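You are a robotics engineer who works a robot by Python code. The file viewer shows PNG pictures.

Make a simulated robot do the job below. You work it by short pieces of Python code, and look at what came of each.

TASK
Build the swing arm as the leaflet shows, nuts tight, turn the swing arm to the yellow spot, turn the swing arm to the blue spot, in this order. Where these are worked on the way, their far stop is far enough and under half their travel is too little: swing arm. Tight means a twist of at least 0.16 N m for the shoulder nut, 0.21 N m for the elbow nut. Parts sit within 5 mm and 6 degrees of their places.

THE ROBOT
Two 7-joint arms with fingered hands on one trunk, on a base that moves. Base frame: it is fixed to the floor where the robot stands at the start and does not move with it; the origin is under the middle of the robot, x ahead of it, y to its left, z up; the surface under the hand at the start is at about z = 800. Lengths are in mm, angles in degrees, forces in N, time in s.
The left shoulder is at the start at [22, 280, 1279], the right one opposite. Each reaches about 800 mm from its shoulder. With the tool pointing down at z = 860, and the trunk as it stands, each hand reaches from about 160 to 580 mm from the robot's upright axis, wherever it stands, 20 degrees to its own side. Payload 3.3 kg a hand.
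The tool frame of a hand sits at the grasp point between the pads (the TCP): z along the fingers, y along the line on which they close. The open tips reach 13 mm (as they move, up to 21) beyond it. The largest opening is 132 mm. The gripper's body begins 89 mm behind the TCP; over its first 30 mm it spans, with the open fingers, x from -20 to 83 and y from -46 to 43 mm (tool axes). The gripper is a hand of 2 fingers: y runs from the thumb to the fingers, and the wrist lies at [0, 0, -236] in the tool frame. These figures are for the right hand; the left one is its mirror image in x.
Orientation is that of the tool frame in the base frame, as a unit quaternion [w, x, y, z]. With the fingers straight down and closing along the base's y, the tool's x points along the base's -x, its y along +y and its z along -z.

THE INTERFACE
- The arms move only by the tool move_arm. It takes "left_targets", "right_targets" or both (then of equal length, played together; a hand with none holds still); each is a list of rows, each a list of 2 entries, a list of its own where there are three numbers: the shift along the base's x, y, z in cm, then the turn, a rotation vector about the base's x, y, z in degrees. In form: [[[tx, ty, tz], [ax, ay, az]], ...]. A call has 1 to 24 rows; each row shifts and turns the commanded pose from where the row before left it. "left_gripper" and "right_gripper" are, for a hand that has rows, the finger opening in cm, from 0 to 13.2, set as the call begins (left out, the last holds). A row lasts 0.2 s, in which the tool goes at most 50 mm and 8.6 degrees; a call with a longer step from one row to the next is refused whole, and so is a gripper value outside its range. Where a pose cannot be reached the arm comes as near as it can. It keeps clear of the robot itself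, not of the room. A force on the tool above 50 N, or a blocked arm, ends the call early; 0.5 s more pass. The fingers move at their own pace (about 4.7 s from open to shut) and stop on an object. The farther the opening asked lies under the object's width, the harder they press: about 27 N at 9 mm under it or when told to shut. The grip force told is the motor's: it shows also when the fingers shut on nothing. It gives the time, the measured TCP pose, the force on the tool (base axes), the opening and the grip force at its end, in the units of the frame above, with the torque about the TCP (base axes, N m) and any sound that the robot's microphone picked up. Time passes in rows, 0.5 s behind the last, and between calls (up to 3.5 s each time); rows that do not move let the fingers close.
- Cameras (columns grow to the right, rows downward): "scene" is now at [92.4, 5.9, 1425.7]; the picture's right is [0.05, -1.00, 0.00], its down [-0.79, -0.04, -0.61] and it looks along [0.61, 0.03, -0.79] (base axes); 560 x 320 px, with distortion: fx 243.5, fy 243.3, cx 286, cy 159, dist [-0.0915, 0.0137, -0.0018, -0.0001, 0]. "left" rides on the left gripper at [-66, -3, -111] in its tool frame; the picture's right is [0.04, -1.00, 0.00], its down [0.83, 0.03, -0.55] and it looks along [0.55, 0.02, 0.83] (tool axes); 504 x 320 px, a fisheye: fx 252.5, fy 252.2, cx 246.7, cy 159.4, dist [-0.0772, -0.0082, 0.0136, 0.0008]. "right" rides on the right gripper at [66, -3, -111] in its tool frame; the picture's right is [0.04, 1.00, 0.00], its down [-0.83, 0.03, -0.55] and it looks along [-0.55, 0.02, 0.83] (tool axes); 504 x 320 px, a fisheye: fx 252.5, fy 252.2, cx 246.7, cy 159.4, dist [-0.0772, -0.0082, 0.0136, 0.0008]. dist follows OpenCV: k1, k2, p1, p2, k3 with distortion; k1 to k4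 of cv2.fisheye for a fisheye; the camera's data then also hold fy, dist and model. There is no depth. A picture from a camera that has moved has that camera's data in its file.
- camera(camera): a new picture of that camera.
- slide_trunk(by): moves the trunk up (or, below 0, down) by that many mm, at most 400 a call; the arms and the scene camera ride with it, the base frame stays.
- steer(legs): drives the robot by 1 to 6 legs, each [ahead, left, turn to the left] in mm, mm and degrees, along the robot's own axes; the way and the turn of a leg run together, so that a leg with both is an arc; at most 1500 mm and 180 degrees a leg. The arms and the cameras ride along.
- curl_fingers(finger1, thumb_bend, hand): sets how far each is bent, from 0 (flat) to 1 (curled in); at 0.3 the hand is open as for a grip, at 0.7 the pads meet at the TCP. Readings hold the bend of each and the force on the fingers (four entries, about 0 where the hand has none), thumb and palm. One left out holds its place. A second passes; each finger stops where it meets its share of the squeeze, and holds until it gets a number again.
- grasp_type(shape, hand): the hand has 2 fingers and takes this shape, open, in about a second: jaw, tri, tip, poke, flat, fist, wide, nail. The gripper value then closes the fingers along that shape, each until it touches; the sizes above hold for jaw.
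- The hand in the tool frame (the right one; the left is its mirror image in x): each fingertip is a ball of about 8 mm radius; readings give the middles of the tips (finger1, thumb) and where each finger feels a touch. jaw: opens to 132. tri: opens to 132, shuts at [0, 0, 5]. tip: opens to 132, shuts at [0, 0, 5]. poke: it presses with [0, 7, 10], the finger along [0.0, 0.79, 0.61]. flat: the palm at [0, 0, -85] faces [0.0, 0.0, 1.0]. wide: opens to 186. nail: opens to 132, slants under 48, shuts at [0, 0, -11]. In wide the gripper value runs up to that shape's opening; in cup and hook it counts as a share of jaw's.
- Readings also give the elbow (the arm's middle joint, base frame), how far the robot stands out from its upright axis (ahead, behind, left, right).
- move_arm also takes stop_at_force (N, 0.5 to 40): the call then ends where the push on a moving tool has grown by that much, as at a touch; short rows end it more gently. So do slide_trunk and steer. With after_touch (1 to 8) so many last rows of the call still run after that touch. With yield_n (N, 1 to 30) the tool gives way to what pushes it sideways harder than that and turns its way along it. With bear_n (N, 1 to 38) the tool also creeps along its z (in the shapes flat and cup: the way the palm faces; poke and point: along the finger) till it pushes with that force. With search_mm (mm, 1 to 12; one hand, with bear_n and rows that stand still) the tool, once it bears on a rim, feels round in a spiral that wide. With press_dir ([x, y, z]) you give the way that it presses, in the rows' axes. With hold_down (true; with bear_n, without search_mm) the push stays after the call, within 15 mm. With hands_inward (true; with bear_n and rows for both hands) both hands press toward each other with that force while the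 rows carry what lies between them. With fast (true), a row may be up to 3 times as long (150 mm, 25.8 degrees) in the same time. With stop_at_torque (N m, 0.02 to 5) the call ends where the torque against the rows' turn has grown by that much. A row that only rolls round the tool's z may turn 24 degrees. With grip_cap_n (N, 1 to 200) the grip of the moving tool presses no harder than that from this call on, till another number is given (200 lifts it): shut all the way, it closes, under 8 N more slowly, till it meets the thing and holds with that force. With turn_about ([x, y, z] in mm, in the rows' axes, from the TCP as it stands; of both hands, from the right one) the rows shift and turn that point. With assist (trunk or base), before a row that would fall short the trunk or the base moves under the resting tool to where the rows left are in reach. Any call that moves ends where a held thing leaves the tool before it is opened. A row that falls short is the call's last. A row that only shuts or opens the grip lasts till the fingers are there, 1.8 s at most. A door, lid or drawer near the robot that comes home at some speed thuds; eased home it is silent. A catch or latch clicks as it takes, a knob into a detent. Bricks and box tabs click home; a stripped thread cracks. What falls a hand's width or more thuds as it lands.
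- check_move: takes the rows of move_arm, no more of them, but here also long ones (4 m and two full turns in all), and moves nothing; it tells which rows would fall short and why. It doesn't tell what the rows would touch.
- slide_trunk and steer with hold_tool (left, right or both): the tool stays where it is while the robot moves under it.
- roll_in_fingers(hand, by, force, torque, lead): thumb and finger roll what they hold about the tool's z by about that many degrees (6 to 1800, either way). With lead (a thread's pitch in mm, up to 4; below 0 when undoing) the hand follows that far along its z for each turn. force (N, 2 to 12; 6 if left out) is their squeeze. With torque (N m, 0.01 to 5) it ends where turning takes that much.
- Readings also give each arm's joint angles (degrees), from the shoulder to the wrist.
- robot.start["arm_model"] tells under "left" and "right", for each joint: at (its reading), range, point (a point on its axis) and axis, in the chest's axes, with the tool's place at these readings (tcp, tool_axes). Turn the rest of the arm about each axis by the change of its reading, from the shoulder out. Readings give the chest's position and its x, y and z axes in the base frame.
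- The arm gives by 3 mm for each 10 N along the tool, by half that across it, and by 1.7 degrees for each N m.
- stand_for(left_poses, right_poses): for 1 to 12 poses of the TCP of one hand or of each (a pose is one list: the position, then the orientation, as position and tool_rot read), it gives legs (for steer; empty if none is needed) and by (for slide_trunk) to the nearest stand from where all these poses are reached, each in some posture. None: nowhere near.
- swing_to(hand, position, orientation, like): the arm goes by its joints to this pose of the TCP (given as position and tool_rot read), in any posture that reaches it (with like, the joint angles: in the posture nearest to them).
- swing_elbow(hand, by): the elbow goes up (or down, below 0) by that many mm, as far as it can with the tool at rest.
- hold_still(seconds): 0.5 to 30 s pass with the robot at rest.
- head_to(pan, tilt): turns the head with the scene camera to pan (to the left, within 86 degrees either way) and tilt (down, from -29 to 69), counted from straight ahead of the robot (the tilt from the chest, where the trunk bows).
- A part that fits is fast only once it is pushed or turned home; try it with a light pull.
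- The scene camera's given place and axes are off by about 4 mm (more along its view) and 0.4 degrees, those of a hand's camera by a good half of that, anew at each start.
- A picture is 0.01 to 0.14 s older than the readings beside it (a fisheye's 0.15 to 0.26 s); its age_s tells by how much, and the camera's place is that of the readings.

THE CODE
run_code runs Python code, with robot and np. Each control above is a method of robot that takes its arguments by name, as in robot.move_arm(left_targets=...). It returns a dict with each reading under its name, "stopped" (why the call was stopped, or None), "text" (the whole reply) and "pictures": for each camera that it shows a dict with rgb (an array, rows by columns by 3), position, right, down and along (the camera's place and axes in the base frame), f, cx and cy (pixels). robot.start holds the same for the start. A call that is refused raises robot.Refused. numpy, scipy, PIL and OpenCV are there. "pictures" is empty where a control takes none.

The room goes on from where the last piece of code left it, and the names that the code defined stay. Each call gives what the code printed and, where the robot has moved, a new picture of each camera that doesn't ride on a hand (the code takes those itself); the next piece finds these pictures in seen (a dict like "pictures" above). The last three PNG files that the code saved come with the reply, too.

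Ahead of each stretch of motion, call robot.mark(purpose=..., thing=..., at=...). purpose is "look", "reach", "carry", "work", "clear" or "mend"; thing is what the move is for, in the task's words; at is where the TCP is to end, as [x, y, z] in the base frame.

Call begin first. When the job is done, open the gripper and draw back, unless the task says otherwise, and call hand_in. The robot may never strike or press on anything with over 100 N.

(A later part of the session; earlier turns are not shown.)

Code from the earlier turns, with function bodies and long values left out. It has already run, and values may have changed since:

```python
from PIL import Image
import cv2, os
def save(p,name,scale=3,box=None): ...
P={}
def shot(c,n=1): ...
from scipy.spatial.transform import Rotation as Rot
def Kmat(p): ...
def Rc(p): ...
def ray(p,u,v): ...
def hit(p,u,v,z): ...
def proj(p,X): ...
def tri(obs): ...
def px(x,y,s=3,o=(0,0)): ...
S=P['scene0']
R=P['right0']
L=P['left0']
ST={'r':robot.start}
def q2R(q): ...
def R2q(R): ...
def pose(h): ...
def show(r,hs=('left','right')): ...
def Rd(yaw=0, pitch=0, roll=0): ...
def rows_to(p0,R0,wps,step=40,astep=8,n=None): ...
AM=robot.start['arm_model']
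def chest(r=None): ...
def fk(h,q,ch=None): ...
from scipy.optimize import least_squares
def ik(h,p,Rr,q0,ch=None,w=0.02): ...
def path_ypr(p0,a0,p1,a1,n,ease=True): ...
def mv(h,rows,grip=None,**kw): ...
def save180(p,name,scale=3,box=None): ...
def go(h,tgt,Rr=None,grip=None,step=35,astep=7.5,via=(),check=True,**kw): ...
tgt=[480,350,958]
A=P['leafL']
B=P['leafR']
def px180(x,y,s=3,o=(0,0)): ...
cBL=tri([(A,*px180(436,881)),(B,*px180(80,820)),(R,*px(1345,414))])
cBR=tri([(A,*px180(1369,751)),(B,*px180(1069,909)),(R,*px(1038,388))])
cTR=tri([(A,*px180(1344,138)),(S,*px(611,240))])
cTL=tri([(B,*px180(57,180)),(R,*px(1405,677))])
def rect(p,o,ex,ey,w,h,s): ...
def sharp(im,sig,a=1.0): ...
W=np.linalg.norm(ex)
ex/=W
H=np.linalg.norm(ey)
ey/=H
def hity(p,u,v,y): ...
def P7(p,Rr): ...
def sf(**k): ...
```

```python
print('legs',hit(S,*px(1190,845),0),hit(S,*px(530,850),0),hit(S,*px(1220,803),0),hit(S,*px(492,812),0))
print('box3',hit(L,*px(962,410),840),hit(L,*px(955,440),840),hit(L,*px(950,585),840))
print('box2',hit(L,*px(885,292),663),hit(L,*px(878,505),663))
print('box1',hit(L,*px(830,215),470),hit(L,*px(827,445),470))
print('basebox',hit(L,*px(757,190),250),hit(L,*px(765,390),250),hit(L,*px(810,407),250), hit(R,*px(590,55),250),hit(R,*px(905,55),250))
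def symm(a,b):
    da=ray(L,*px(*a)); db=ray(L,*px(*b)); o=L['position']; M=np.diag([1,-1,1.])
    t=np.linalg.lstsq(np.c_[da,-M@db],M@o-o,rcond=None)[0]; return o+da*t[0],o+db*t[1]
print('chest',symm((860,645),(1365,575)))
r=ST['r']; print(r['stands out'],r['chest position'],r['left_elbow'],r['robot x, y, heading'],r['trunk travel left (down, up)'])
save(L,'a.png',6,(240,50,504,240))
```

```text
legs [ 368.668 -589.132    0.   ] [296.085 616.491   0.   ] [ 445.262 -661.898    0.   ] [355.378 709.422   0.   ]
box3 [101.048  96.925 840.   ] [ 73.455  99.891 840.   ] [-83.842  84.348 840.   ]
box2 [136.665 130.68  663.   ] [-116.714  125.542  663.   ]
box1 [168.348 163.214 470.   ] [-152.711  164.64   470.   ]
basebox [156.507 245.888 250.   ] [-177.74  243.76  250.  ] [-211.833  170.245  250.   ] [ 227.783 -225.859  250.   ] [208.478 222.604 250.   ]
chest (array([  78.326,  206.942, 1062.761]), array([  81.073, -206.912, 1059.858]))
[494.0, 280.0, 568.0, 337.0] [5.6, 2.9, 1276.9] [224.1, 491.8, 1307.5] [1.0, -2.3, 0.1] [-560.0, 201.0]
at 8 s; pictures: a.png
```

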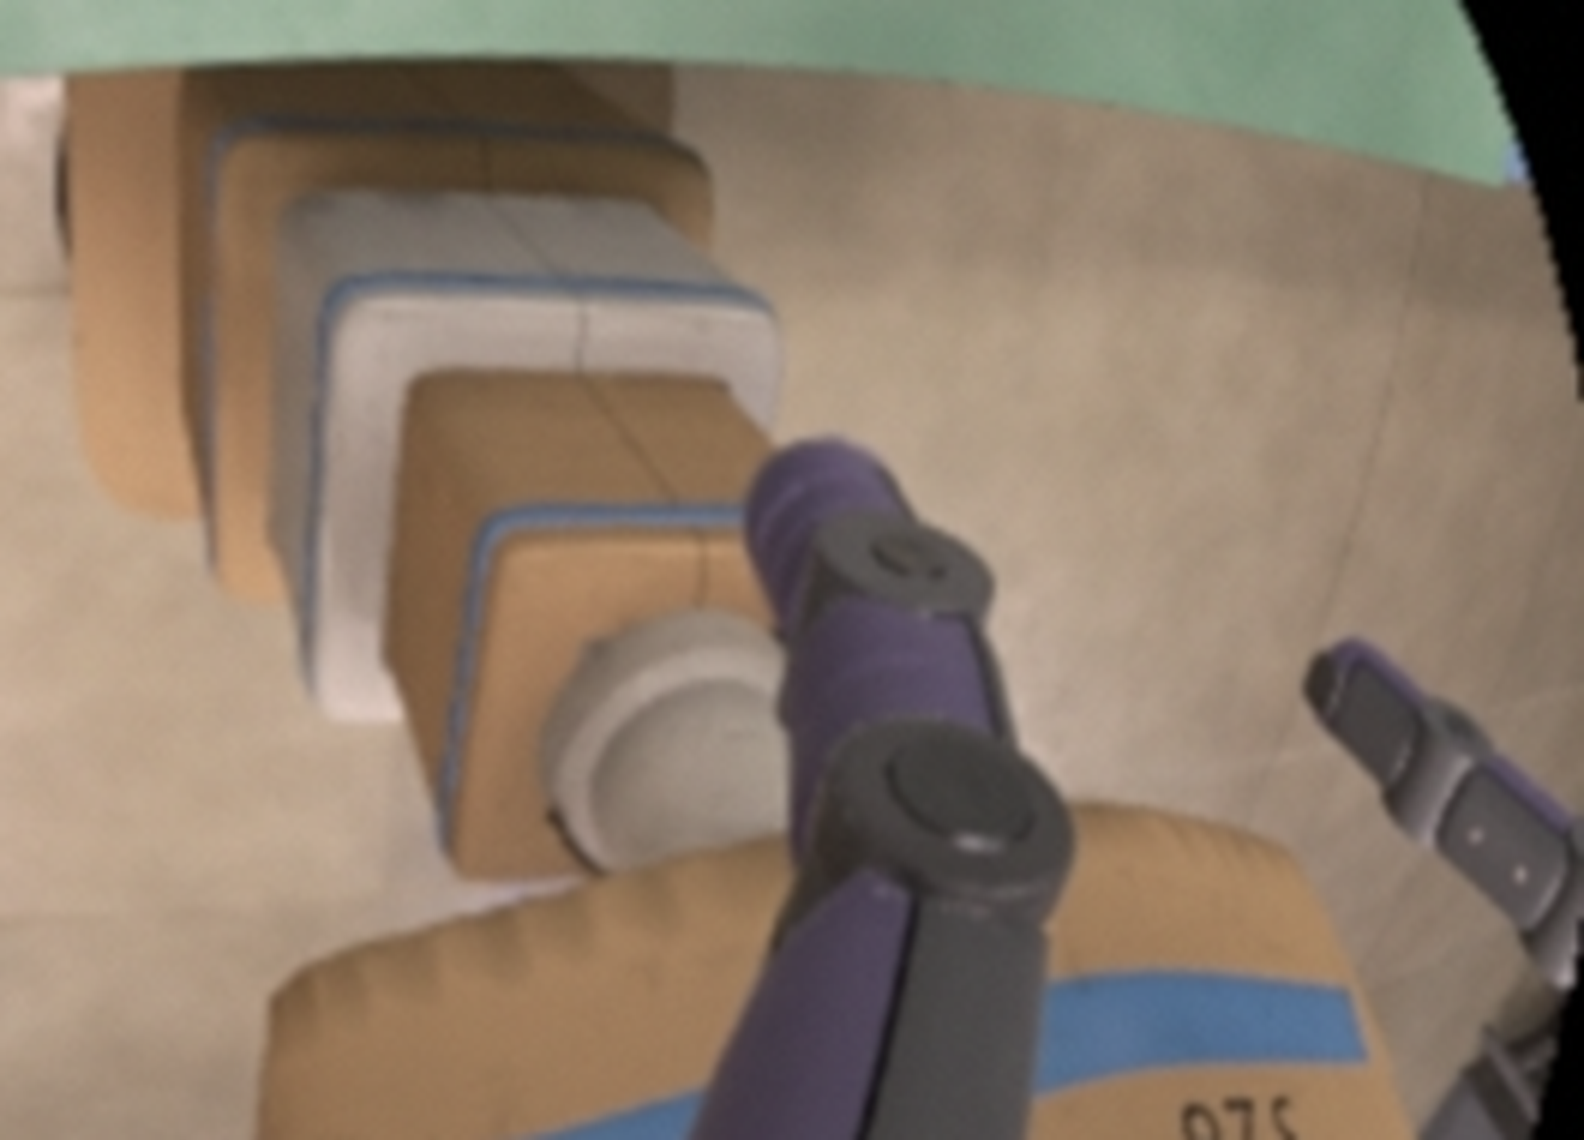

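```python
def chs(x,y,hd,dz=0):
    Rz=Rot.from_euler('z',hd,degrees=True).as_matrix()
    return np.array([x,y,1277.6+dz])+Rz@np.array([4.7,3.4,0]), Rz@np.array(robot.start['chest axes']).T
LO=np.array([470,250,800.]); LX=np.array([-11,421,0.]); LY=np.array([151,4,263.])
def d_leaf(X):
    X=np.atleast_2d(X)-LO
    a=np.clip(X@LX/(LX@LX),0,1); b=np.clip(X@LY/(LY@LY),0,1)
    return np.linalg.norm(X-a[:,None]*LX-b[:,None]*LY,axis=1)
def spheres(h,q,ch=None):
    p,Rm,pts,_=fk(h,q,ch); s=1 if h=='right' else -1; out=[]
    for a,b,r in [(pts[1],pts[3],58),(pts[3],pts[4],52),(pts[4],pts[5],50),(pts[5],p-100*Rm[:,2],46)]:
        out+=[np.r_[a+(b-a)*t,r] for t in np.linspace(0,1,12)]
    out.append(np.r_[p+Rm@np.array([70*s,0,-120]),28])
    return np.array(out)
def clr(h,q,ch=None):
    s=spheres(h,q,ch); return round(float((d_leaf(s[:,:3])-s[:,3]).min()))
def Rt(yaw,tilt=0,h='left'):
    # tilt about the closing axis; >0: the wrist leans to the camera's side
    s=1 if h=='left' else -1
    return Rd(yaw)*Rot.from_euler('y',s*tilt,degrees=True)
seeds=[[100,50,-118,100,-54,-18,50],[60,30,-30,60,0,-60,0],[80,70,-80,50,-60,-20,40],[20,60,20,60,-30,-60,0]]
poses={'ua0':([750,375,815],Rt(-70,0)),'ua20':([750,375,815],Rt(-70,20)),'ua35':([750,375,815],Rt(-70,35)),'place35':([635,58,905],Rt(-49,35)),'nutB':([515,-275,815],Rt(-130)),
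 'stud':([670,18,930],Rt(-130)),'fore':([870,-10,815],Rt(-87)),'head':([350,358,840],Rt(-120)),'foot':([465,150,835],Rt(-120,45)),'rod':([580,-404,1060],Rt(-150)),'rodin':([465,150,1190],Rt(-150))}
for st in [(135,-200,-50,-100),(135,-120,-50,-100),(135,-200,-60,-100)]:
    ch=chs(*st); print(st)
    for n,(p,Rr) in poses.items():
        res=[ik('left',p,Rr,s,ch) for s in seeds[:2]]
        print('  ',n,[(q.round().tolist(),e,clr('left',q,ch)) for q,e in res])
```

```text
(135, -200, -50, -100)
   ua0 [([62.0, 98.0, -147.0, 34.0, -8.0, 55.0, 147.0], 15.8, 12), ([-19.0, 70.0, 110.0, 12.0, 0.0, -81.0, -27.0], 8.3, -27)]
   ua20 [([58.0, 84.0, -147.0, 25.0, -33.0, 52.0, 137.0], 0.2, 46), ([-4.0, 59.0, 74.0, 34.0, 18.0, -87.0, -28.0], 0.0, 18)]
   ua35 [([50.0, 73.0, -147.0, 17.0, -46.0, 48.0, 136.0], 0.2, 87), ([-3.0, 56.0, 53.0, 37.0, 27.0, -87.0, -23.0], 0.0, 53)]
   place35 [([106.0, 67.0, -147.0, 75.0, -84.0, 29.0, 172.0], 95.0, 199), ([57.0, 52.0, 13.0, 2.0, -36.0, -115.0, 77.0], 133.3, 209)]
   nutB [([80.0, 41.0, -91.0, 117.0, -84.0, -8.0, 172.0], 17.2, 294), ([-4.0, 1.0, -8.0, 132.0, 0.0, -115.0, 18.0], 41.8, 258)]
   stud [([47.0, 110.0, -47.0, 121.0, -84.0, 13.0, 117.0], 0.1, 155), ([-46.0, 55.0, 20.0, 144.0, 84.0, -115.0, -42.0], 93.3, 64)]
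   fore [([91.0, 57.0, -135.0, 30.0, -64.0, 38.0, 124.0], 0.1, 233), ([36.0, 38.0, 36.0, 55.0, 15.0, -105.0, -12.0], 0.0, 220)]
   head [([52.0, 147.0, -147.0, 99.0, -16.0, 23.0, 58.0], 24.6, 104), ([-15.0, 12.0, 144.0, 106.0, 0.0, -115.0, -122.0], 41.8, 113)]
   foot [([-46.0, 72.0, -47.0, 144.0, 5.0, -115.0, 94.0], 39.3, 55), ([-56.0, 68.0, -34.0, 144.0, -0.0, -115.0, 93.0], 39.3, 63)]
   rod [([129.0, 12.0, -119.0, 72.0, -84.0, 41.0, 133.0], 0.0, 344), ([34.0, -5.0, -8.0, 120.0, 0.0, -115.0, -0.0], 141.8, 343)]
   rodin [([170.0, 27.0, -147.0, 144.0, -84.0, 76.0, 136.0], 221.4, 331), ([-66.0, 15.0, 87.0, 144.0, 71.0, -115.0, -120.0], 296.8, 67)]
(135, -120, -50, -100)
   ua0 [([85.0, 95.0, -132.0, 30.0, -62.0, 39.0, 106.0], 0.1, 30), ([-0.0, 50.0, 87.0, 54.0, 12.0, -104.0, -30.0], 0.0, -40)]
   ua20 [([91.0, 90.0, -128.0, 39.0, -73.0, 10.0, 112.0], 0.0, 38), ([-6.0, 46.0, 65.0, 63.0, 17.0, -104.0, -18.0], 0.0, -19)]
   ua35 [([74.0, 78.0, -124.0, 35.0, -75.0, 8.0, 122.0], 0.0, 57), ([-10.0, 48.0, 46.0, 61.0, 24.0, -104.0, -10.0], 0.0, -7)]
   place35 [([110.0, 58.0, -147.0, 76.0, -84.0, 39.0, 172.0], 84.9, 177), ([64.0, 37.0, -4.0, 2.0, -1.0, -115.0, 55.0], 137.9, 207)]
   nutB [([84.0, 25.0, -94.0, 98.0, -84.0, -6.0, 172.0], 5.0, 268), ([11.0, -3.0, -15.0, 114.0, 0.0, -115.0, 25.0], 36.1, 243)]
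   stud [([144.0, 72.0, -147.0, 117.0, -84.0, 12.0, 137.0], 36.1, 153), ([67.0, -12.0, 118.0, 144.0, -84.0, -115.0, -42.0], 93.8, 183)]
   fore [([91.0, 47.0, -138.0, 29.0, -62.0, 40.0, 135.0], 0.1, 198), ([42.0, 32.0, 26.0, 53.0, 17.0, -104.0, -4.0], 0.0, 177)]
   head [([42.0, 147.0, -147.0, 121.0, -8.0, 8.0, 64.0], 21.6, 107), ([0.0, 0.0, 142.0, 130.0, 0.0, -115.0, -123.0], 54.0, 109)]
   foot [([100.0, 80.0, -147.0, 144.0, -84.0, -22.0, 172.0], 107.7, 73), ([44.0, 61.0, -147.0, 144.0, 53.0, -115.0, 81.0], 66.9, 60)]
   rod [([125.0, -11.0, -147.0, 44.0, -68.0, 67.0, 131.0], 4.9, 291), ([101.0, -20.0, -18.0, 2.0, 57.0, -115.0, -49.0], 14.5, 291)]
   rodin [([170.0, 60.0, -60.0, 144.0, -84.0, 115.0, 172.0], 132.6, 226), ([-66.0, 28.0, 74.0, 144.0, 77.0, -115.0, -104.0], 345.4, -7)]
(135, -200, -60, -100)
   ua0 [([85.0, 115.0, -147.0, 33.0, -38.0, 44.0, 114.0], 31.2, 20), ([-47.0, 62.0, 141.0, 12.0, 0.0, -79.0, -32.0], 17.5, -21)]
   ua20 [([47.0, 101.0, -147.0, 48.0, -13.0, 38.0, 152.0], 17.1, 61), ([-31.0, 58.0, 105.0, 26.0, 6.0, -81.0, -23.0], 0.1, 24)]
   ua35 [([22.0, 87.0, -138.0, 38.0, -12.0, 44.0, 164.0], 0.3, 92), ([-26.0, 53.0, 81.0, 36.0, 17.0, -83.0, -20.0], 0.0, 63)]
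   place35 [([5.0, 113.0, -40.0, 110.0, -84.0, 23.0, -164.0], 0.1, 206), ([33.0, 65.0, 41.0, 2.0, -49.0, -115.0, 83.0], 142.6, 208)]
   nutB [([68.0, 59.0, -80.0, 128.0, -84.0, -10.0, 172.0], 29.9, 297), ([34.0, 52.0, -88.0, 144.0, 84.0, -115.0, 25.0], 33.2, 264)]
   stud [([67.0, 128.0, -69.0, 126.0, -84.0, 13.0, 111.0], 0.0, 165), ([-58.0, 39.0, 35.0, 144.0, 84.0, -115.0, -51.0], 95.4, 88)]
   fore [([91.0, 82.0, -115.0, 43.0, -72.0, 18.0, 117.0], 0.0, 216), ([19.0, 41.0, 55.0, 65.0, 16.0, -110.0, -17.0], 0.0, 240)]
   head [([98.0, 147.0, -147.0, 6.0, -84.0, 50.0, -18.0], 38.3, 105), ([-32.0, 8.0, 147.0, 88.0, 20.0, -115.0, -135.0], 28.1, 113)]
   foot [([-27.0, 72.0, -86.0, 144.0, 4.0, -115.0, 123.0], 26.7, 96), ([-38.0, 71.0, -73.0, 144.0, 0.0, -115.0, 122.0], 26.7, 86)]
   rod [([134.0, 29.0, -119.0, 92.0, -84.0, 37.0, 145.0], 0.0, 362), ([70.0, 51.0, -91.0, 144.0, 84.0, -115.0, 7.0], 149.0, 324)]
   rodin [([170.0, 28.0, -147.0, 144.0, -84.0, 84.0, 143.0], 267.2, 362), ([-66.0, -3.0, 98.0, 144.0, 69.0, -115.0, -130.0], 276.7, 98)]
at 8 s; pictures: none, as the robot has not moved
```

```python
seedsR=[[100,50,-118,80,-54,10,0],[80,70,-90,60,-80,0,0],[40,40,0,60,0,-80,-90]]
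poses={'ua0':([750,375,815],Rd(109)),'ua_up':([750,375,950],Rd(109)),'place':([635,58,905],Rd(134)),'placeup':([635,58,960],Rd(134)),'nutB':([515,-275,815],Rd(60)),
 'stud':([670,18,930],Rd(120)),'fore':([870,-15,815],Rd(93)),'foreplace':([530,122,930],Rd(165)),'nutO':([820,-66,815],Rd(120)),'elbow':([575,112,960],Rd(150))}
for st in [(130,200,50,-100),(130,230,45,-100),(130,230,15,-100)]:
    ch=chs(*st); print(st)
    for n,(p,Rr) in poses.items():
        res=[ik('right',p,Rr,s,ch) for s in seedsR[:2]]
        print('  ',n,[(q.round().tolist(),e,clr('right',q,ch)) for q,e in res])
```

```text
(130, 200, 50, -100)
   ua0 [([90.0, 10.0, -147.0, 25.0, -55.0, 49.0, -27.0], 0.7, 10), ([90.0, 10.0, -147.0, 25.0, -55.0, 49.0, -27.0], 0.7, 9)]
   ua_up [([107.0, 11.0, -147.0, 32.0, -72.0, 53.0, -37.0], 3.7, 84), ([107.0, 11.0, -147.0, 32.0, -72.0, 53.0, -37.0], 3.7, 83)]
   place [([17.0, 100.0, -16.0, 130.0, -84.0, 8.0, -46.0], 0.2, 151), ([142.0, 75.0, -147.0, 126.0, -84.0, 7.0, -40.0], 32.0, 110)]
   placeup [([150.0, 64.0, -147.0, 132.0, -84.0, 17.0, -29.0], 51.4, 91), ([150.0, 64.0, -147.0, 132.0, -84.0, 17.0, -29.0], 51.4, 91)]
   nutB [([62.0, 142.0, -120.0, 107.0, -38.0, 9.0, -47.0], 0.0, 301), ([73.0, 147.0, -115.0, 106.0, -53.0, 6.0, -53.0], 0.0, 301)]
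   stud [([31.0, 106.0, -30.0, 120.0, -84.0, 13.0, -48.0], 0.1, 195), ([31.0, 106.0, -30.0, 120.0, -84.0, 13.0, -48.0], 0.1, 195)]
   fore [([91.0, 58.0, -147.0, 29.0, -54.0, 47.0, -56.0], 0.1, 199), ([91.0, 58.0, -147.0, 29.0, -54.0, 47.0, -56.0], 0.1, 199)]
   foreplace [([149.0, 62.0, -147.0, 144.0, -70.0, 19.0, -44.0], 22.9, 81), ([149.0, 62.0, -147.0, 144.0, -70.0, 19.0, -44.0], 22.9, 81)]
   nutO [([113.0, 78.0, -144.0, 56.0, -65.0, 21.0, -90.0], 0.0, 271), ([86.0, 80.0, -104.0, 49.0, -75.0, 12.0, -99.0], 0.0, 268)]
   elbow [([162.0, 70.0, -147.0, 144.0, -82.0, 22.0, -36.0], 1.3, 100), ([162.0, 70.0, -147.0, 144.0, -82.0, 22.0, -36.0], 1.3, 100)]
(130, 230, 45, -100)
   ua0 [([89.0, 7.0, -147.0, 24.0, -55.0, 49.0, -30.0], 3.0, 7), ([89.0, 7.0, -147.0, 24.0, -55.0, 49.0, -30.0], 3.0, 7)]
   ua_up [([107.0, 8.0, -147.0, 32.0, -70.0, 54.0, -38.0], 5.5, 82), ([107.0, 8.0, -147.0, 32.0, -70.0, 54.0, -38.0], 5.5, 82)]
   place [([144.0, 76.0, -147.0, 122.0, -84.0, 8.0, -49.0], 20.3, 127), ([144.0, 76.0, -147.0, 122.0, -84.0, 8.0, -49.0], 20.3, 127)]
   placeup [([150.0, 66.0, -147.0, 124.0, -84.0, 17.0, -42.0], 41.5, 103), ([150.0, 66.0, -147.0, 124.0, -84.0, 17.0, -42.0], 41.5, 103)]
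   nutB [([63.0, 137.0, -115.0, 102.0, -44.0, 11.0, -50.0], 0.0, 305), ([78.0, 141.0, -110.0, 100.0, -60.0, 5.0, -56.0], 0.0, 305)]
   stud [([140.0, 73.0, -147.0, 104.0, -84.0, 12.0, -51.0], 52.9, 157), ([140.0, 73.0, -147.0, 104.0, -84.0, 12.0, -51.0], 52.9, 157)]
   fore [([83.0, 50.0, -147.0, 15.0, -53.0, 55.0, -58.0], 5.7, 169), ([83.0, 50.0, -147.0, 15.0, -53.0, 56.0, -58.0], 5.7, 169)]
   foreplace [([149.0, 62.0, -147.0, 144.0, -69.0, 17.0, -48.0], 17.4, 86), ([149.0, 62.0, -147.0, 144.0, -69.0, 17.0, -48.0], 17.4, 86)]
   nutO [([105.0, 69.0, -147.0, 48.0, -58.0, 32.0, -89.0], 0.0, 256), ([94.0, 69.0, -125.0, 40.0, -69.0, 24.0, -100.0], 0.1, 250)]
   elbow [([155.0, 71.0, -140.0, 141.0, -84.0, 21.0, -42.0], 0.0, 101), ([155.0, 71.0, -140.0, 141.0, -84.0, 21.0, -42.0], 0.1, 101)]
(130, 230, 15, -100)
   ua0 [([85.0, -20.0, -147.0, 18.0, -35.0, 37.0, -22.0], 80.4, -45), ([85.0, -20.0, -147.0, 18.0, -35.0, 37.0, -22.0], 80.4, -45)]
   ua_up [([102.0, -20.0, -147.0, 22.0, -40.0, 50.0, -21.0], 73.3, 22), ([102.0, -20.0, -147.0, 22.0, -40.0, 50.0, -21.0], 73.3, 22)]
   place [([116.0, 28.0, -131.0, 87.0, -63.0, 24.0, -62.0], 0.0, 150), ([102.0, 33.0, -104.0, 81.0, -84.0, 11.0, -71.0], 0.0, 151)]
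   placeup [([123.0, 27.0, -131.0, 86.0, -68.0, 30.0, -64.0], 0.0, 151), ([114.0, 31.0, -111.0, 82.0, -84.0, 21.0, -71.0], 0.0, 151)]
   nutB [([102.0, 90.0, -116.0, 93.0, -76.0, -1.0, -42.0], 0.0, 436), ([78.0, 90.0, -92.0, 93.0, -76.0, -1.0, -42.0], 0.0, 436)]
   stud [([119.0, 28.0, -137.0, 76.0, -64.0, 32.0, -59.0], 0.0, 195), ([108.0, 32.0, -111.0, 68.0, -84.0, 18.0, -70.0], 0.0, 195)]
   fore [([85.0, 15.0, -147.0, 15.0, -35.0, 42.0, -41.0], 68.1, 213), ([85.0, 15.0, -147.0, 15.0, -35.0, 42.0, -41.0], 68.1, 213)]
   foreplace [([120.0, 25.0, -118.0, 113.0, -66.0, 19.0, -66.0], 0.0, 99), ([107.0, 29.0, -99.0, 110.0, -84.0, 13.0, -69.0], 0.0, 99)]
   nutO [([86.0, 19.0, -147.0, 17.0, -43.0, 46.0, -77.0], 41.0, 241), ([86.0, 19.0, -147.0, 17.0, -43.0, 46.0, -77.0], 41.0, 241)]
   elbow [([123.0, 25.0, -122.0, 101.0, -68.0, 26.0, -62.0], 0.0, 101), ([113.0, 28.0, -104.0, 98.0, -84.0, 19.0, -67.0], 0.0, 101)]
at 8 s; pictures: none, as the robot has not moved
```

```python
def ik3(h,p,Rr,j3,q0,ch):
    m=AM[h]; lo=np.array(m['range'])[:,0]; hi=np.array(m['range'])[:,1]; q0=np.clip(np.array(q0,float),lo+.1,hi-.1)
    def f(q):
        a,b,_,_=fk(h,q,ch)
        return np.r_[a-np.array(p),3*np.degrees((Rot.from_matrix(b)*Rr.inv()).as_rotvec()),0.1*(q[2]-j3)]
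    s=least_squares(f,q0,bounds=(lo,hi),max_nfev=60); return s.x.round(),round(float(np.linalg.norm(s.fun[:6])),1)
for st in [(120,300,55,0),(120,300,55,60),(120,320,60,80),(120,250,55,0)]:
    ch=chs(*st); print(st)
    for j3 in (-145,-125,-100):
        q,e=ik3('right',[750,375,815],Rd(109),j3,[100,30,-130,60,-54,30,-20],ch); print('   ',q,e,clr('right',q,ch),fk('right',q,ch)[2][[1,3,4]].round().tolist())
```

```text
(120, 300, 55, 0)
    [  89.   38. -145.   61.  -38.   23.  -20.] 0.0 62 [[360.0, 158.0, 1278.0], [634.0, 258.0, 1249.0], [720.0, 378.0, 1114.0]]
    [  82.   42. -125.   56.  -52.   16.  -32.] 0.0 69 [[360.0, 158.0, 1278.0], [636.0, 242.0, 1228.0], [731.0, 378.0, 1117.0]]
    [  73.   43. -100.   49.  -65.    4.  -46.] 0.0 69 [[360.0, 158.0, 1278.0], [632.0, 235.0, 1204.0], [744.0, 380.0, 1122.0]]
(120, 300, 55, 60)
    [  76.   32. -145.   46.  -30.   27.  -18.] 0.0 54 [[360.0, 158.0, 1338.0], [614.0, 275.0, 1252.0], [714.0, 376.0, 1112.0]]
    [  71.   34. -125.   38.  -45.   22.  -35.] 0.0 67 [[360.0, 158.0, 1338.0], [612.0, 267.0, 1238.0], [728.0, 381.0, 1121.0]]
    [  64.   30. -100.   21.  -59.   12.  -57.] 0.0 64 [[360.0, 158.0, 1338.0], [595.0, 281.0, 1215.0], [740.0, 384.0, 1123.0]]
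(120, 320, 60, 80)
    [  75.   43. -145.   55.  -25.   21.  -18.] 0.0 69 [[372.0, 199.0, 1358.0], [638.0, 287.0, 1276.0], [726.0, 375.0, 1119.0]]
    [  68.   46. -125.   51.  -39.   16.  -31.] 0.0 72 [[372.0, 199.0, 1358.0], [637.0, 272.0, 1259.0], [731.0, 378.0, 1118.0]]
    [  59.   47. -100.   45.  -51.    7.  -47.] 0.0 77 [[372.0, 199.0, 1358.0], [632.0, 262.0, 1240.0], [741.0, 378.0, 1120.0]]
(120, 250, 55, 0)
    [  85.   29. -145.   47.  -39.   31.  -18.] 0.0 53 [[360.0, 108.0, 1278.0], [613.0, 247.0, 1230.0], [715.0, 371.0, 1111.0]]
    [  79.   29. -125.   37.  -55.   24.  -35.] 0.0 54 [[360.0, 108.0, 1278.0], [607.0, 249.0, 1209.0], [721.0, 385.0, 1117.0]]
    [  73.   24. -105.   17.  -67.   16.  -56.] 0.3 49 [[360.0, 108.0, 1278.0], [587.0, 269.0, 1188.0], [735.0, 387.0, 1122.0]]
at 8 s; pictures: none, as the robot has not moved
```

```python
def arc_to(x,y,hd,frac=1.0):
    x0,y0,h0=ST['r']['robot x, y, heading']; th=hd-h0; a=np.radians(h0+th/2); D=np.array([x-x0,y-y0])
    v=np.array([[np.cos(a),np.sin(a)],[-np.sin(a),np.cos(a)]])@D
    if abs(th)>.01: v*=np.radians(th/2)/np.sin(np.radians(th/2))
    return [float(v[0]*frac),float(v[1]*frac),float(th*frac)]
def drive(x,y,hd,frac=1.0,**kw):
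    leg=arc_to(x,y,hd,frac); r=show(robot.steer(legs=[leg],**kw)); print('   leg',np.round(leg),'base',r['robot x, y, heading'],'chest',r['chest position']); return r
tgt=[240,320,1080]
robot.mark(purpose='clear',thing='leaflet',at=tgt)
go('left',tgt,Rd(180,0))
robot.mark(purpose='reach',thing='upper arm',at=[750,375,815])
drive(110,280,55,0.5)
```

```text
NOT MOVED left hand would fall short: row 8 (row 8: joint 3, 4 at its end (1 is at the shoulder); short by 13.0 mm and 1.0 degrees; the last pose is in reach with the trunk moved by -50.0 mm; with assist the robot looks for a place from which the rows are in reach)
left fingertips at the last pose, as now bent (base frame): [[238.0, 247.0, 1074.0], [238.0, 396.0, 1075.0]]
Traceback (most recent call last):
  File "code15", line 11, in <module>
    go('left',tgt,Rd(180,0))
    ~~^^^^^^^^^^^^^^^^^^^^^^
  File "code8", line 6, in go
    if not c.startswith('every'): print('NOT MOVED',c); raise RuntimeError('short')
                                                        ^^^^^^^^^^^^^^^^^^^^^^^^^^^
RuntimeError: short
at 8 s; pictures: scene
```

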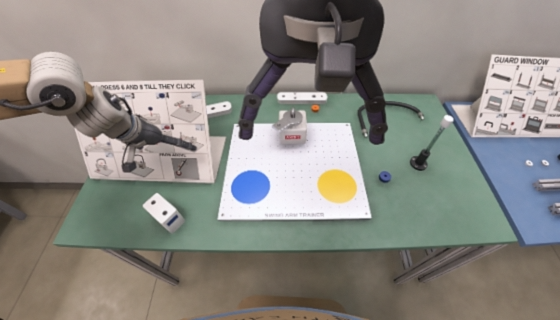

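```python
tgt=[295,340,1070]
robot.mark(purpose='clear',thing='leaflet',at=tgt)
go('left',tgt,Rd(180,0))
P['Lpark']=shot('left',4); save180(P['Lpark'],'a.png')
robot.mark(purpose='reach',thing='upper arm',at=[750,375,815])
drive(110,280,55,0.5)
P['Rmid']=shot('right',4); P['Smid']=shot('scene',4); save180(P['Rmid'],'b.png')
```

```text
t 9.7 stopped: None {"left joints allow a turn about the tool's z of": [240.0, -100.0]}
   left [293.6, 340.3, 1069.3] [0.001, 1.0, 0.001, -0.003] F [0.0, -0.2, 0.0] T [-0.03, 0.0, -0.01] w 131.9 g 0.0 q [137.5, 53.1, -125.7, 131.8, -75.3, 22.2, 72.8]
t 11.8 stopped: None {}
   left [189.9, 564.6, 1069.6] [0.001, 0.971, 0.24, -0.002] F [0.1, -0.2, -0.4] T [-0.01, 0.0, -0.01] w 131.9 g 0.0 q [137.5, 53.1, -125.6, 131.9, -75.3, 22.3, 73.0]
   right [343.9, 253.6, 1231.4] [0.0, -0.24, 0.971, -0.001] F [-0.1, 0.1, -0.3] T [-0.02, -0.02, 0.01] w 131.8 g 0.2 q [142.9, -8.5, -94.6, 82.8, -83.8, 52.9, 92.1]
   leg [118. 104.  27.] base [89.4, 125.6, 27.5] chest [92.2, 132.3, 1279.0]
at 12 s; pictures: scene, a.png, b.png
```

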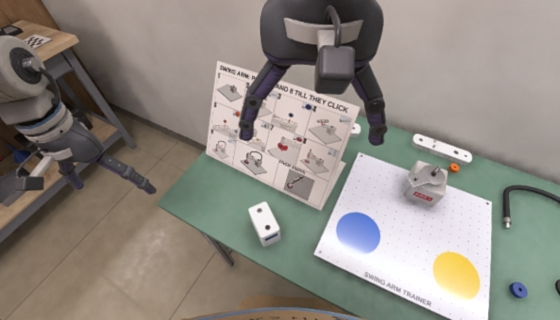

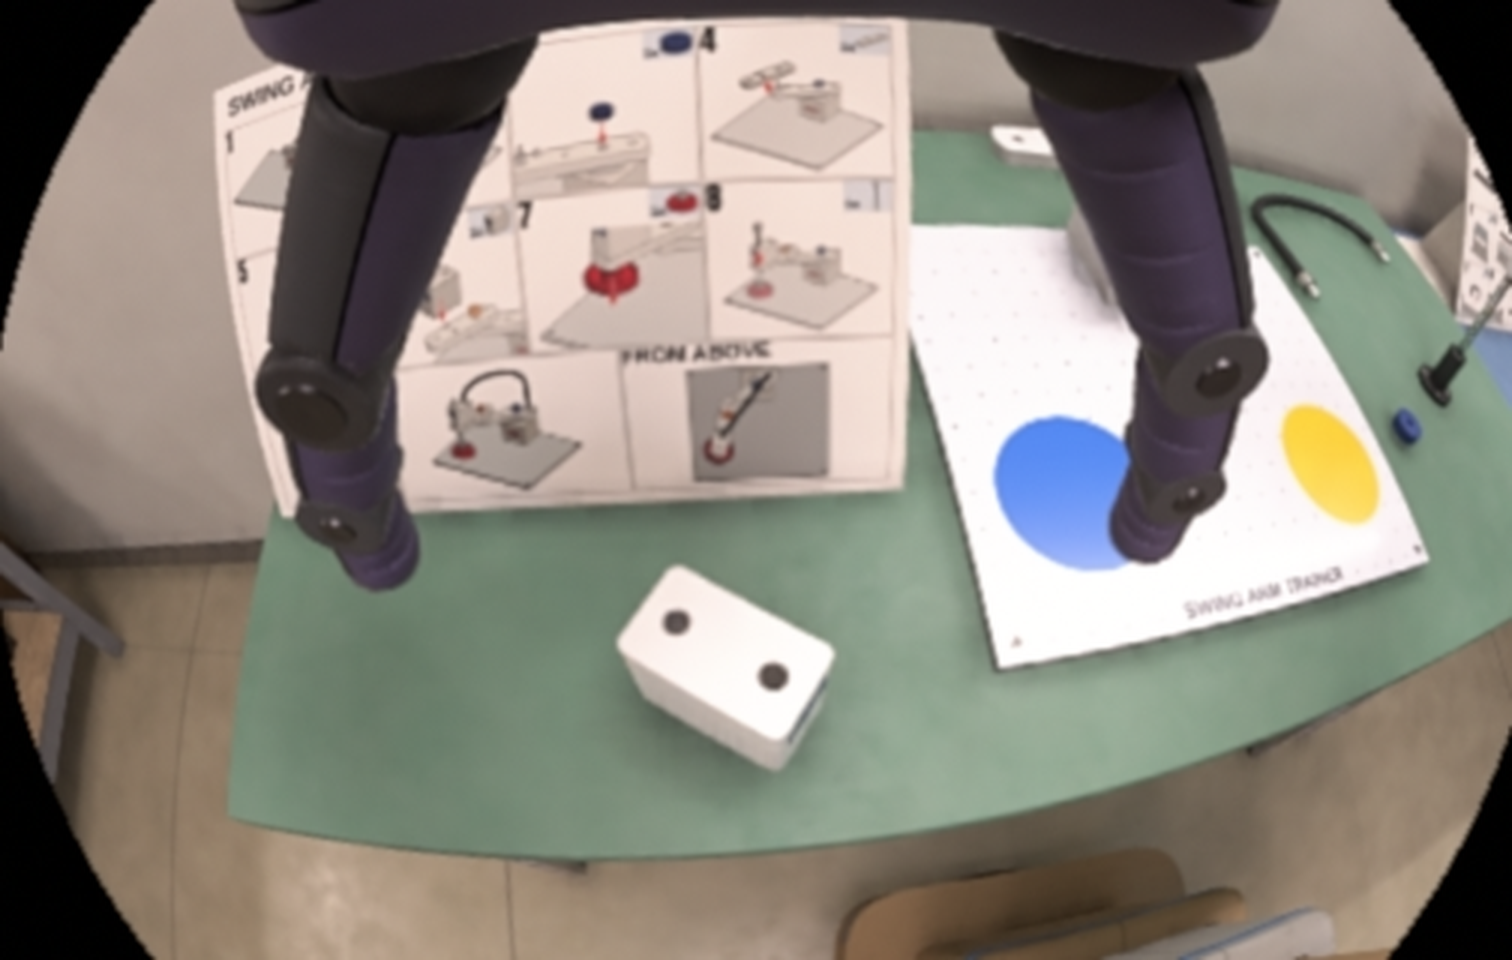

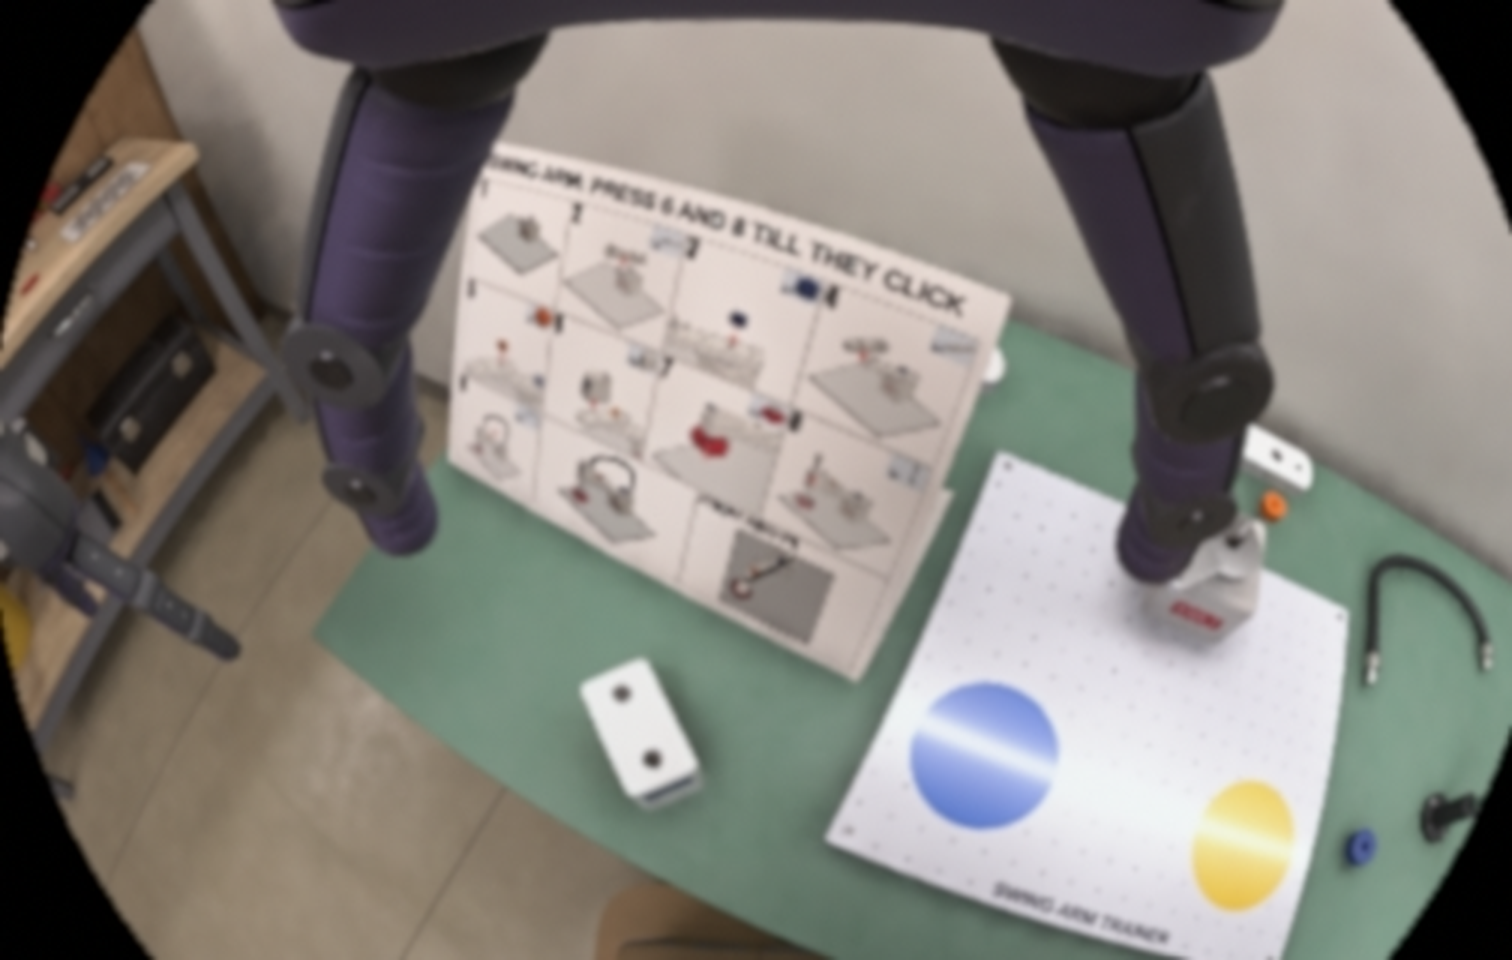

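```python
drive(110,280,55)
P['S1']=shot('scene',4); P['R1']=shot('right',4)
tgt=[745,365,1130]
p0,R0=pose('right')
rows=rows_to(p0,R0,path_ypr(p0,(55,0,0),tgt,(109,0,0),16),n=1)
c=robot.check_move(right_targets=rows)['text']; print(c)
if c.startswith('every'):
    robot.mark(purpose='reach',thing='upper arm',at=tgt)
    r=mv('right',rows,90); print(r['right_elbow'])
    P['R2']=shot('right',5); save180(P['R2'],'a.png')
```

```text
t 14.2 stopped: None {}
   left [-4.4, 712.4, 1070.0] [0.002, 0.886, 0.464, -0.002] F [-1.2, -0.7, -0.5] T [-0.02, -0.02, -0.01] w 131.9 g 0.1 q [137.6, 53.0, -125.6, 132.0, -75.3, 22.3, 73.2]
   right [277.2, 510.0, 1230.9] [0.0, -0.466, 0.885, -0.001] F [-0.9, 0.9, -0.3] T [-0.03, -0.03, 0.01] w 131.8 g 0.1 q [142.9, -8.3, -94.5, 83.0, -83.8, 52.8, 92.2]
   leg [118. 103.  28.] base [107.3, 279.9, 55.6] chest [110.3, 286.5, 1279.2]
every row is in reach
right fingertips at the last pose, as now bent (base frame): [[674.0, 339.0, 1127.0], [814.0, 387.0, 1127.0]]
t 17.9 stopped: None {"right joints allow a turn about the tool's z of": [210.0, -130.0]}
   right [746.6, 362.9, 1131.1] [-0.001, 0.814, -0.581, 0.001] F [-0.6, -1.0, -0.9] T [0.0, -0.01, 0.0] w 91.1 g 0.0 q [134.7, 37.2, -147.6, 67.2, -79.4, 41.2, -37.1]
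[593.3, 203.2, 1431.6]
at 18 s; pictures: scene, a.png
```

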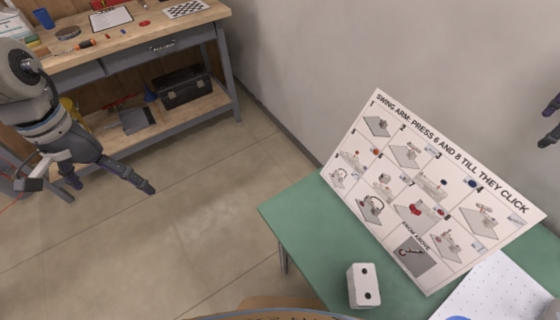

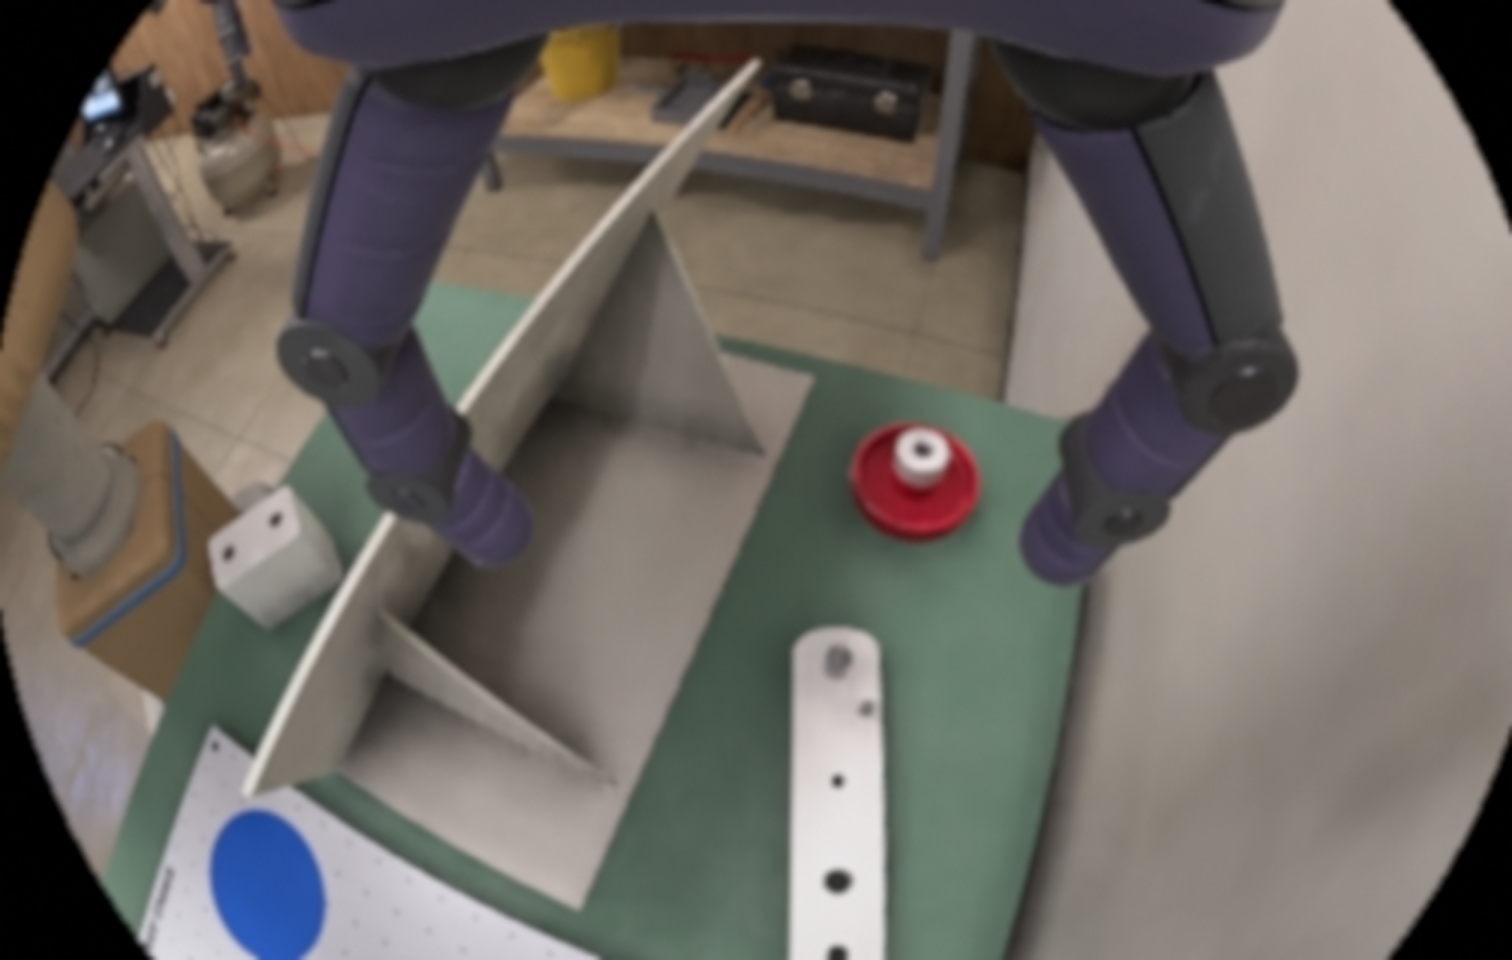

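```python
def blob(p,u,v,r=6,dark=True):
    g=p['rgb'].astype(float).mean(2)
    for it in range(4):
        V,U=np.mgrid[0:g.shape[0],0:g.shape[1]]; d=np.hypot(U-u,V-v)
        ring=np.median(g[(d>r-1)&(d<=r+1)]); w=(ring-g if dark else g-ring)*(d<=r); m=w.max()
        w=np.clip((w/m-0.25)/0.4,0,1); u=(w*U).sum()/w.sum(); v=(w*V).sum()/w.sum()
    return u,v
p=P['R2']
for n,a,z in [('sh hole',(838,881),820),('pin hole',(838,780),820),('elbow stud base',(837,666),820),('pin',(866,710),823),('L',(792,800),820),('R',(884,800),820),('end',(837,627),820),('foot top',(922,449),840),('foot rim',(916,475),815),('fl',(851,478),815),('fr',(980,482),815),('leaf TR',(248,793),1063),('leaf TL',(757,63),1063),('base c',(580,909),802),('base c2',(814,378),802),('tableback',(1010,945),800),('tableback',(1083,600),800)]:
    print(n,hit(p,*px180(*a),z).round(1))
print(tri([(p,*blob(p,*px180(838,881),8)),(S,*blob(S,*px(639,326),4)),(R,*blob(R,*px(1027,661),4))]))
print(tri([(p,*px180(248,793)),(P['Rmid'],*px180(1013,295)),(A,*px180(1344,138))]))
print(tri([(p,*px180(213,726)),(P['Rmid'],*px180(825,837)),(P['Lpark'],*px180(1000,667)),(R,*px(1025,249))]))
```

```text
sh hole [798.2 329.9 820. ]
pin hole [777.3 386.5 820. ]
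elbow stud base [753.3 452.3 820. ]
pin [778.2 431.  823. ]
L [757.4 366.5 820. ]
R [805.9 383.6 820. ]
end [745.  476.1 820. ]
foot top [759.  607.4 840. ]
foot rim [760.  603.5 815. ]
fl [718.5 584.7 815. ]
fr [804.5 614.5 815. ]
leaf TR [ 627.   255.4 1063. ]
leaf TL [ 619.6  668.2 1063. ]
base c [670.3 255.6 802. ]
base c2 [662.2 671.5 802. ]
tableback [913.  319.4 800. ]
tableback [899.  558.2 800. ]
(array([798.8, 329.5, 811. ]), [array([ 0. , -0.5]), array([-0.7, -1. ]), array([-0.5, -1.1])])
(array([ 623.7,  253.7, 1064.6]), [array([3.9, 0.9]), array([-0.6, -1.3]), array([2.8, 0.2])])
(array([352.9, 213. , 802.8]), [array([0.1, 0.8]), array([ 0.4, -0.9]), array([0.9, 2.2]), array([-1. , -0.5])])
at 18 s; pictures: none, as the robot has not moved
```

```python
tgt=[781,376,920]
robot.mark(purpose='reach',thing='upper arm',at=[781,376,824])
r=go('right',tgt,Rd(110.2),grip=70,step=30); print(r['right_fingertips'],r['right_elbow'],clr('right',r['right_joint angles']),r['chest position'])
P['R3']=shot('right',5); save180(P['R3'],'a.png')
```

```text
t 20.9 stopped: None {"right joints allow a turn about the tool's z of": [230.0, -140.0]}
   right [778.1, 374.1, 921.2] [0.0, 0.82, -0.572, -0.002] F [0.7, 0.3, -0.1] T [0.03, 0.0, 0.01] w 68.7 g 0.1 q [95.9, 41.1, -125.4, 49.5, -67.1, 23.4, -42.7]
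[[0.5, 42.4, 5.5], [0.0, -42.8, 5.5]] [630.0, 233.9, 1284.4] 116 [113.7, 285.1, 1278.1]
at 21 s; pictures: scene, a.png
```

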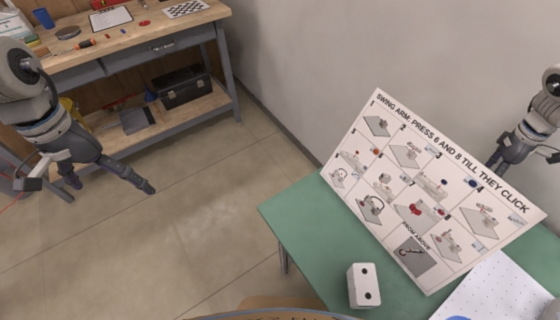

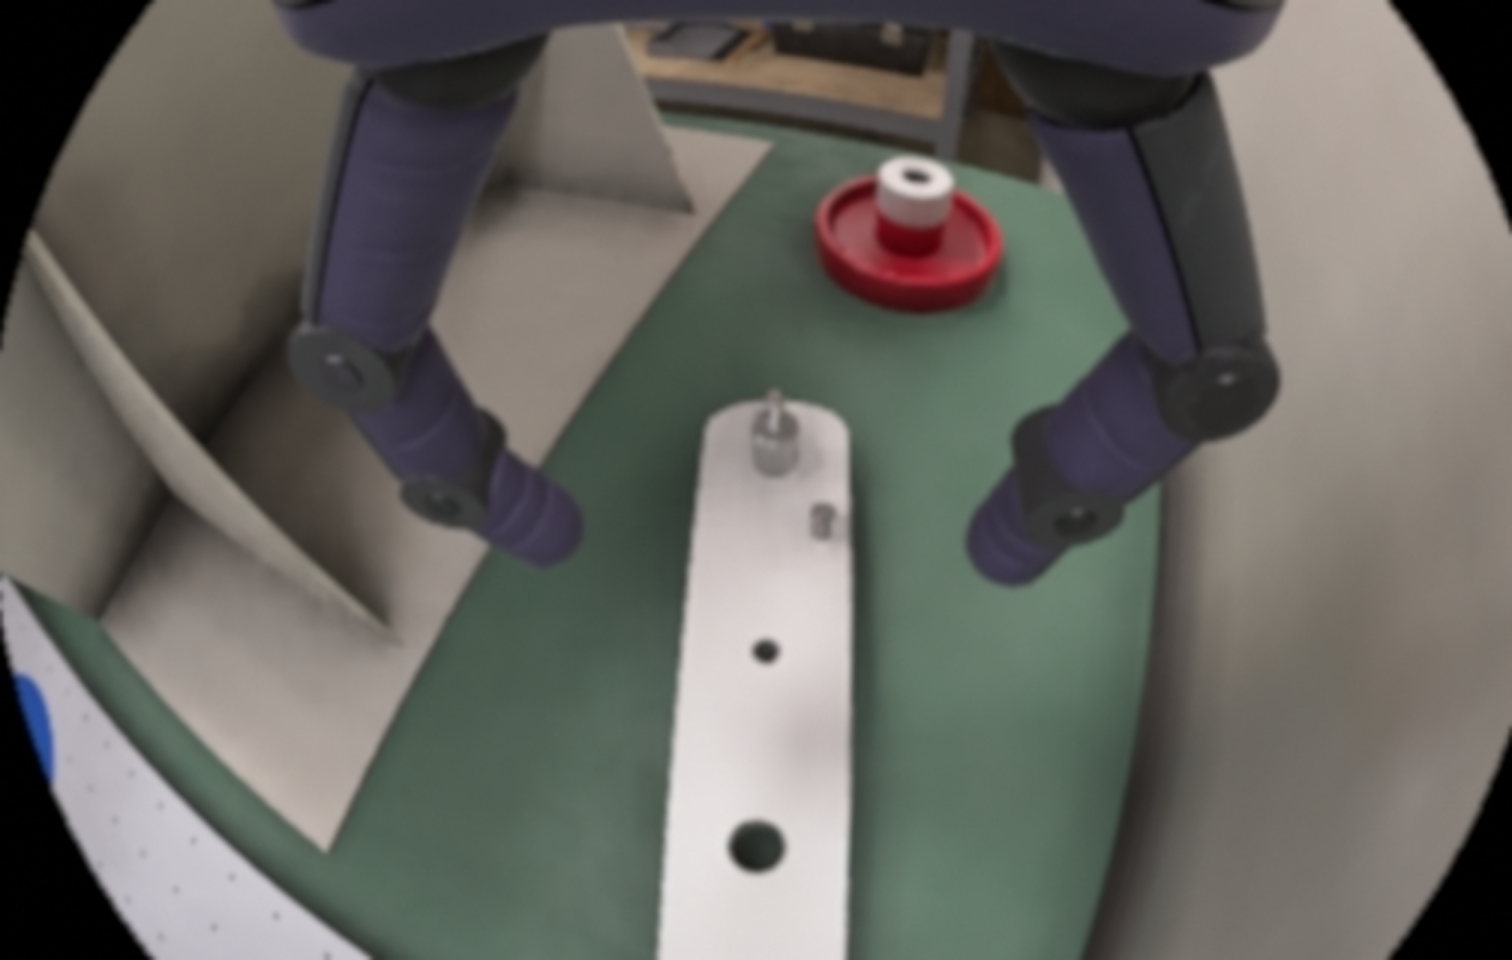

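```python
p=P['R3'];p2=P['R2']
sh3=blob(p,*px180(757,846),14); ph3=blob(p,*px180(765,651),8)
sh2=blob(p2,*px180(838,881),8); ph2=blob(p2,*px180(838,780),5)
print(tri([(p,*sh3),(p2,*sh2)]),tri([(p,*ph3),(p2,*ph2)]))
print('foot hole',tri([(p,*blob(p,*px180(916,176),6)),(p2,*blob(p2,*px180(922,449),6))]))
print('base c2',tri([(p,*px180(775,143)),(p2,*px180(814,378))]),'base c',tri([(p,*px180(328,852)),(p2,*px180(580,909))]))
print('sh w scene',tri([(p,*sh3),(S,*blob(S,*px(639,326),4))]),tri([(p,*sh3),(R,*blob(R,*px(1027,661),4))]))
for z in (815,820,825):
    a,b=hit(p,*sh3,z),hit(p,*ph3,z); c,d=hit(p2,*sh2,z),hit(p2,*ph2,z)
    print(z,a,b,np.linalg.norm(a-b),np.linalg.norm(c-d),np.degrees(np.arctan2(*(b-a)[1::-1])),np.linalg.norm(hit(p,*px180(678,700),z)-hit(p,*px180(852,706),z)),np.linalg.norm(hit(p,*px180(729,846),z)-hit(p,*px180(785,846),z)),np.linalg.norm(hit(p,*px180(752,651),z)-hit(p,*px180(779,651),z)))
pp,Rr=pose('right')
for t in ST['r']['right_fingertips']:
    uv=proj(p,pp+Rr.apply(t))[0]; print((503-uv[0]+.5)*3,(319-uv[1]+.5)*3)
print(Rr.inv().apply(p['position']-pp), Rr.inv().as_matrix()@Rc(p))
save180(p,'a.png',8,(200,100,330,210))
```

```text
(array([795. , 327. , 864.6]), [array([ 0.2, -0.4]), array([-0.1,  0.2])]) (array([776. , 380.3, 843.4]), [array([-1.3,  0.7]), array([ 0.6, -0.3])])
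foot hole (array([757.8, 594.3, 855.8]), [array([-1.4,  0.1]), array([ 0.9, -0. ])])
base c2 (array([664.1, 660.6, 814. ]), [array([-0.7,  0.2]), array([ 0.5, -0.1])]) base c (array([673.5, 258.3, 818.1]), [array([ 0.1, -1. ]), array([-0. ,  0.6])])
sh w scene (array([793.3, 328.6, 810.5]), [array([ 0.1, -3.3]), array([-0.8,  0.1])]) (array([793.5, 329.1, 820.2]), [array([-0.1, -2.1]), array([ 0.6, -0.2])])
815 [792.412 331.242 815.   ] [770.983 389.177 815.   ] 61.770977948441 60.6653678100167 110.29860555774945 52.15774382103636 15.857197050220538 8.268617761776941
820 [792.678 330.844 820.   ] [771.74  387.451 820.   ] 60.35421239916483 59.9524962728837 110.29860555774935 50.96146529303095 15.493499870169588 8.078970565405875
825 [792.944 330.447 825.   ] [772.497 385.724 825.   ] 58.9374468498886 59.239624735750716 110.29860555774927 49.76518676502564 15.129802690118723 7.889323369034874
537.9062261322229 531.1482035852691
999.9918265712357 545.668242440933
[  65.074   -3.26  -112.022] [[ 0.041 -0.833 -0.551]
 [ 0.999  0.035  0.022]
 [ 0.001 -0.552  0.834]]
at 21 s; pictures: a.png
```

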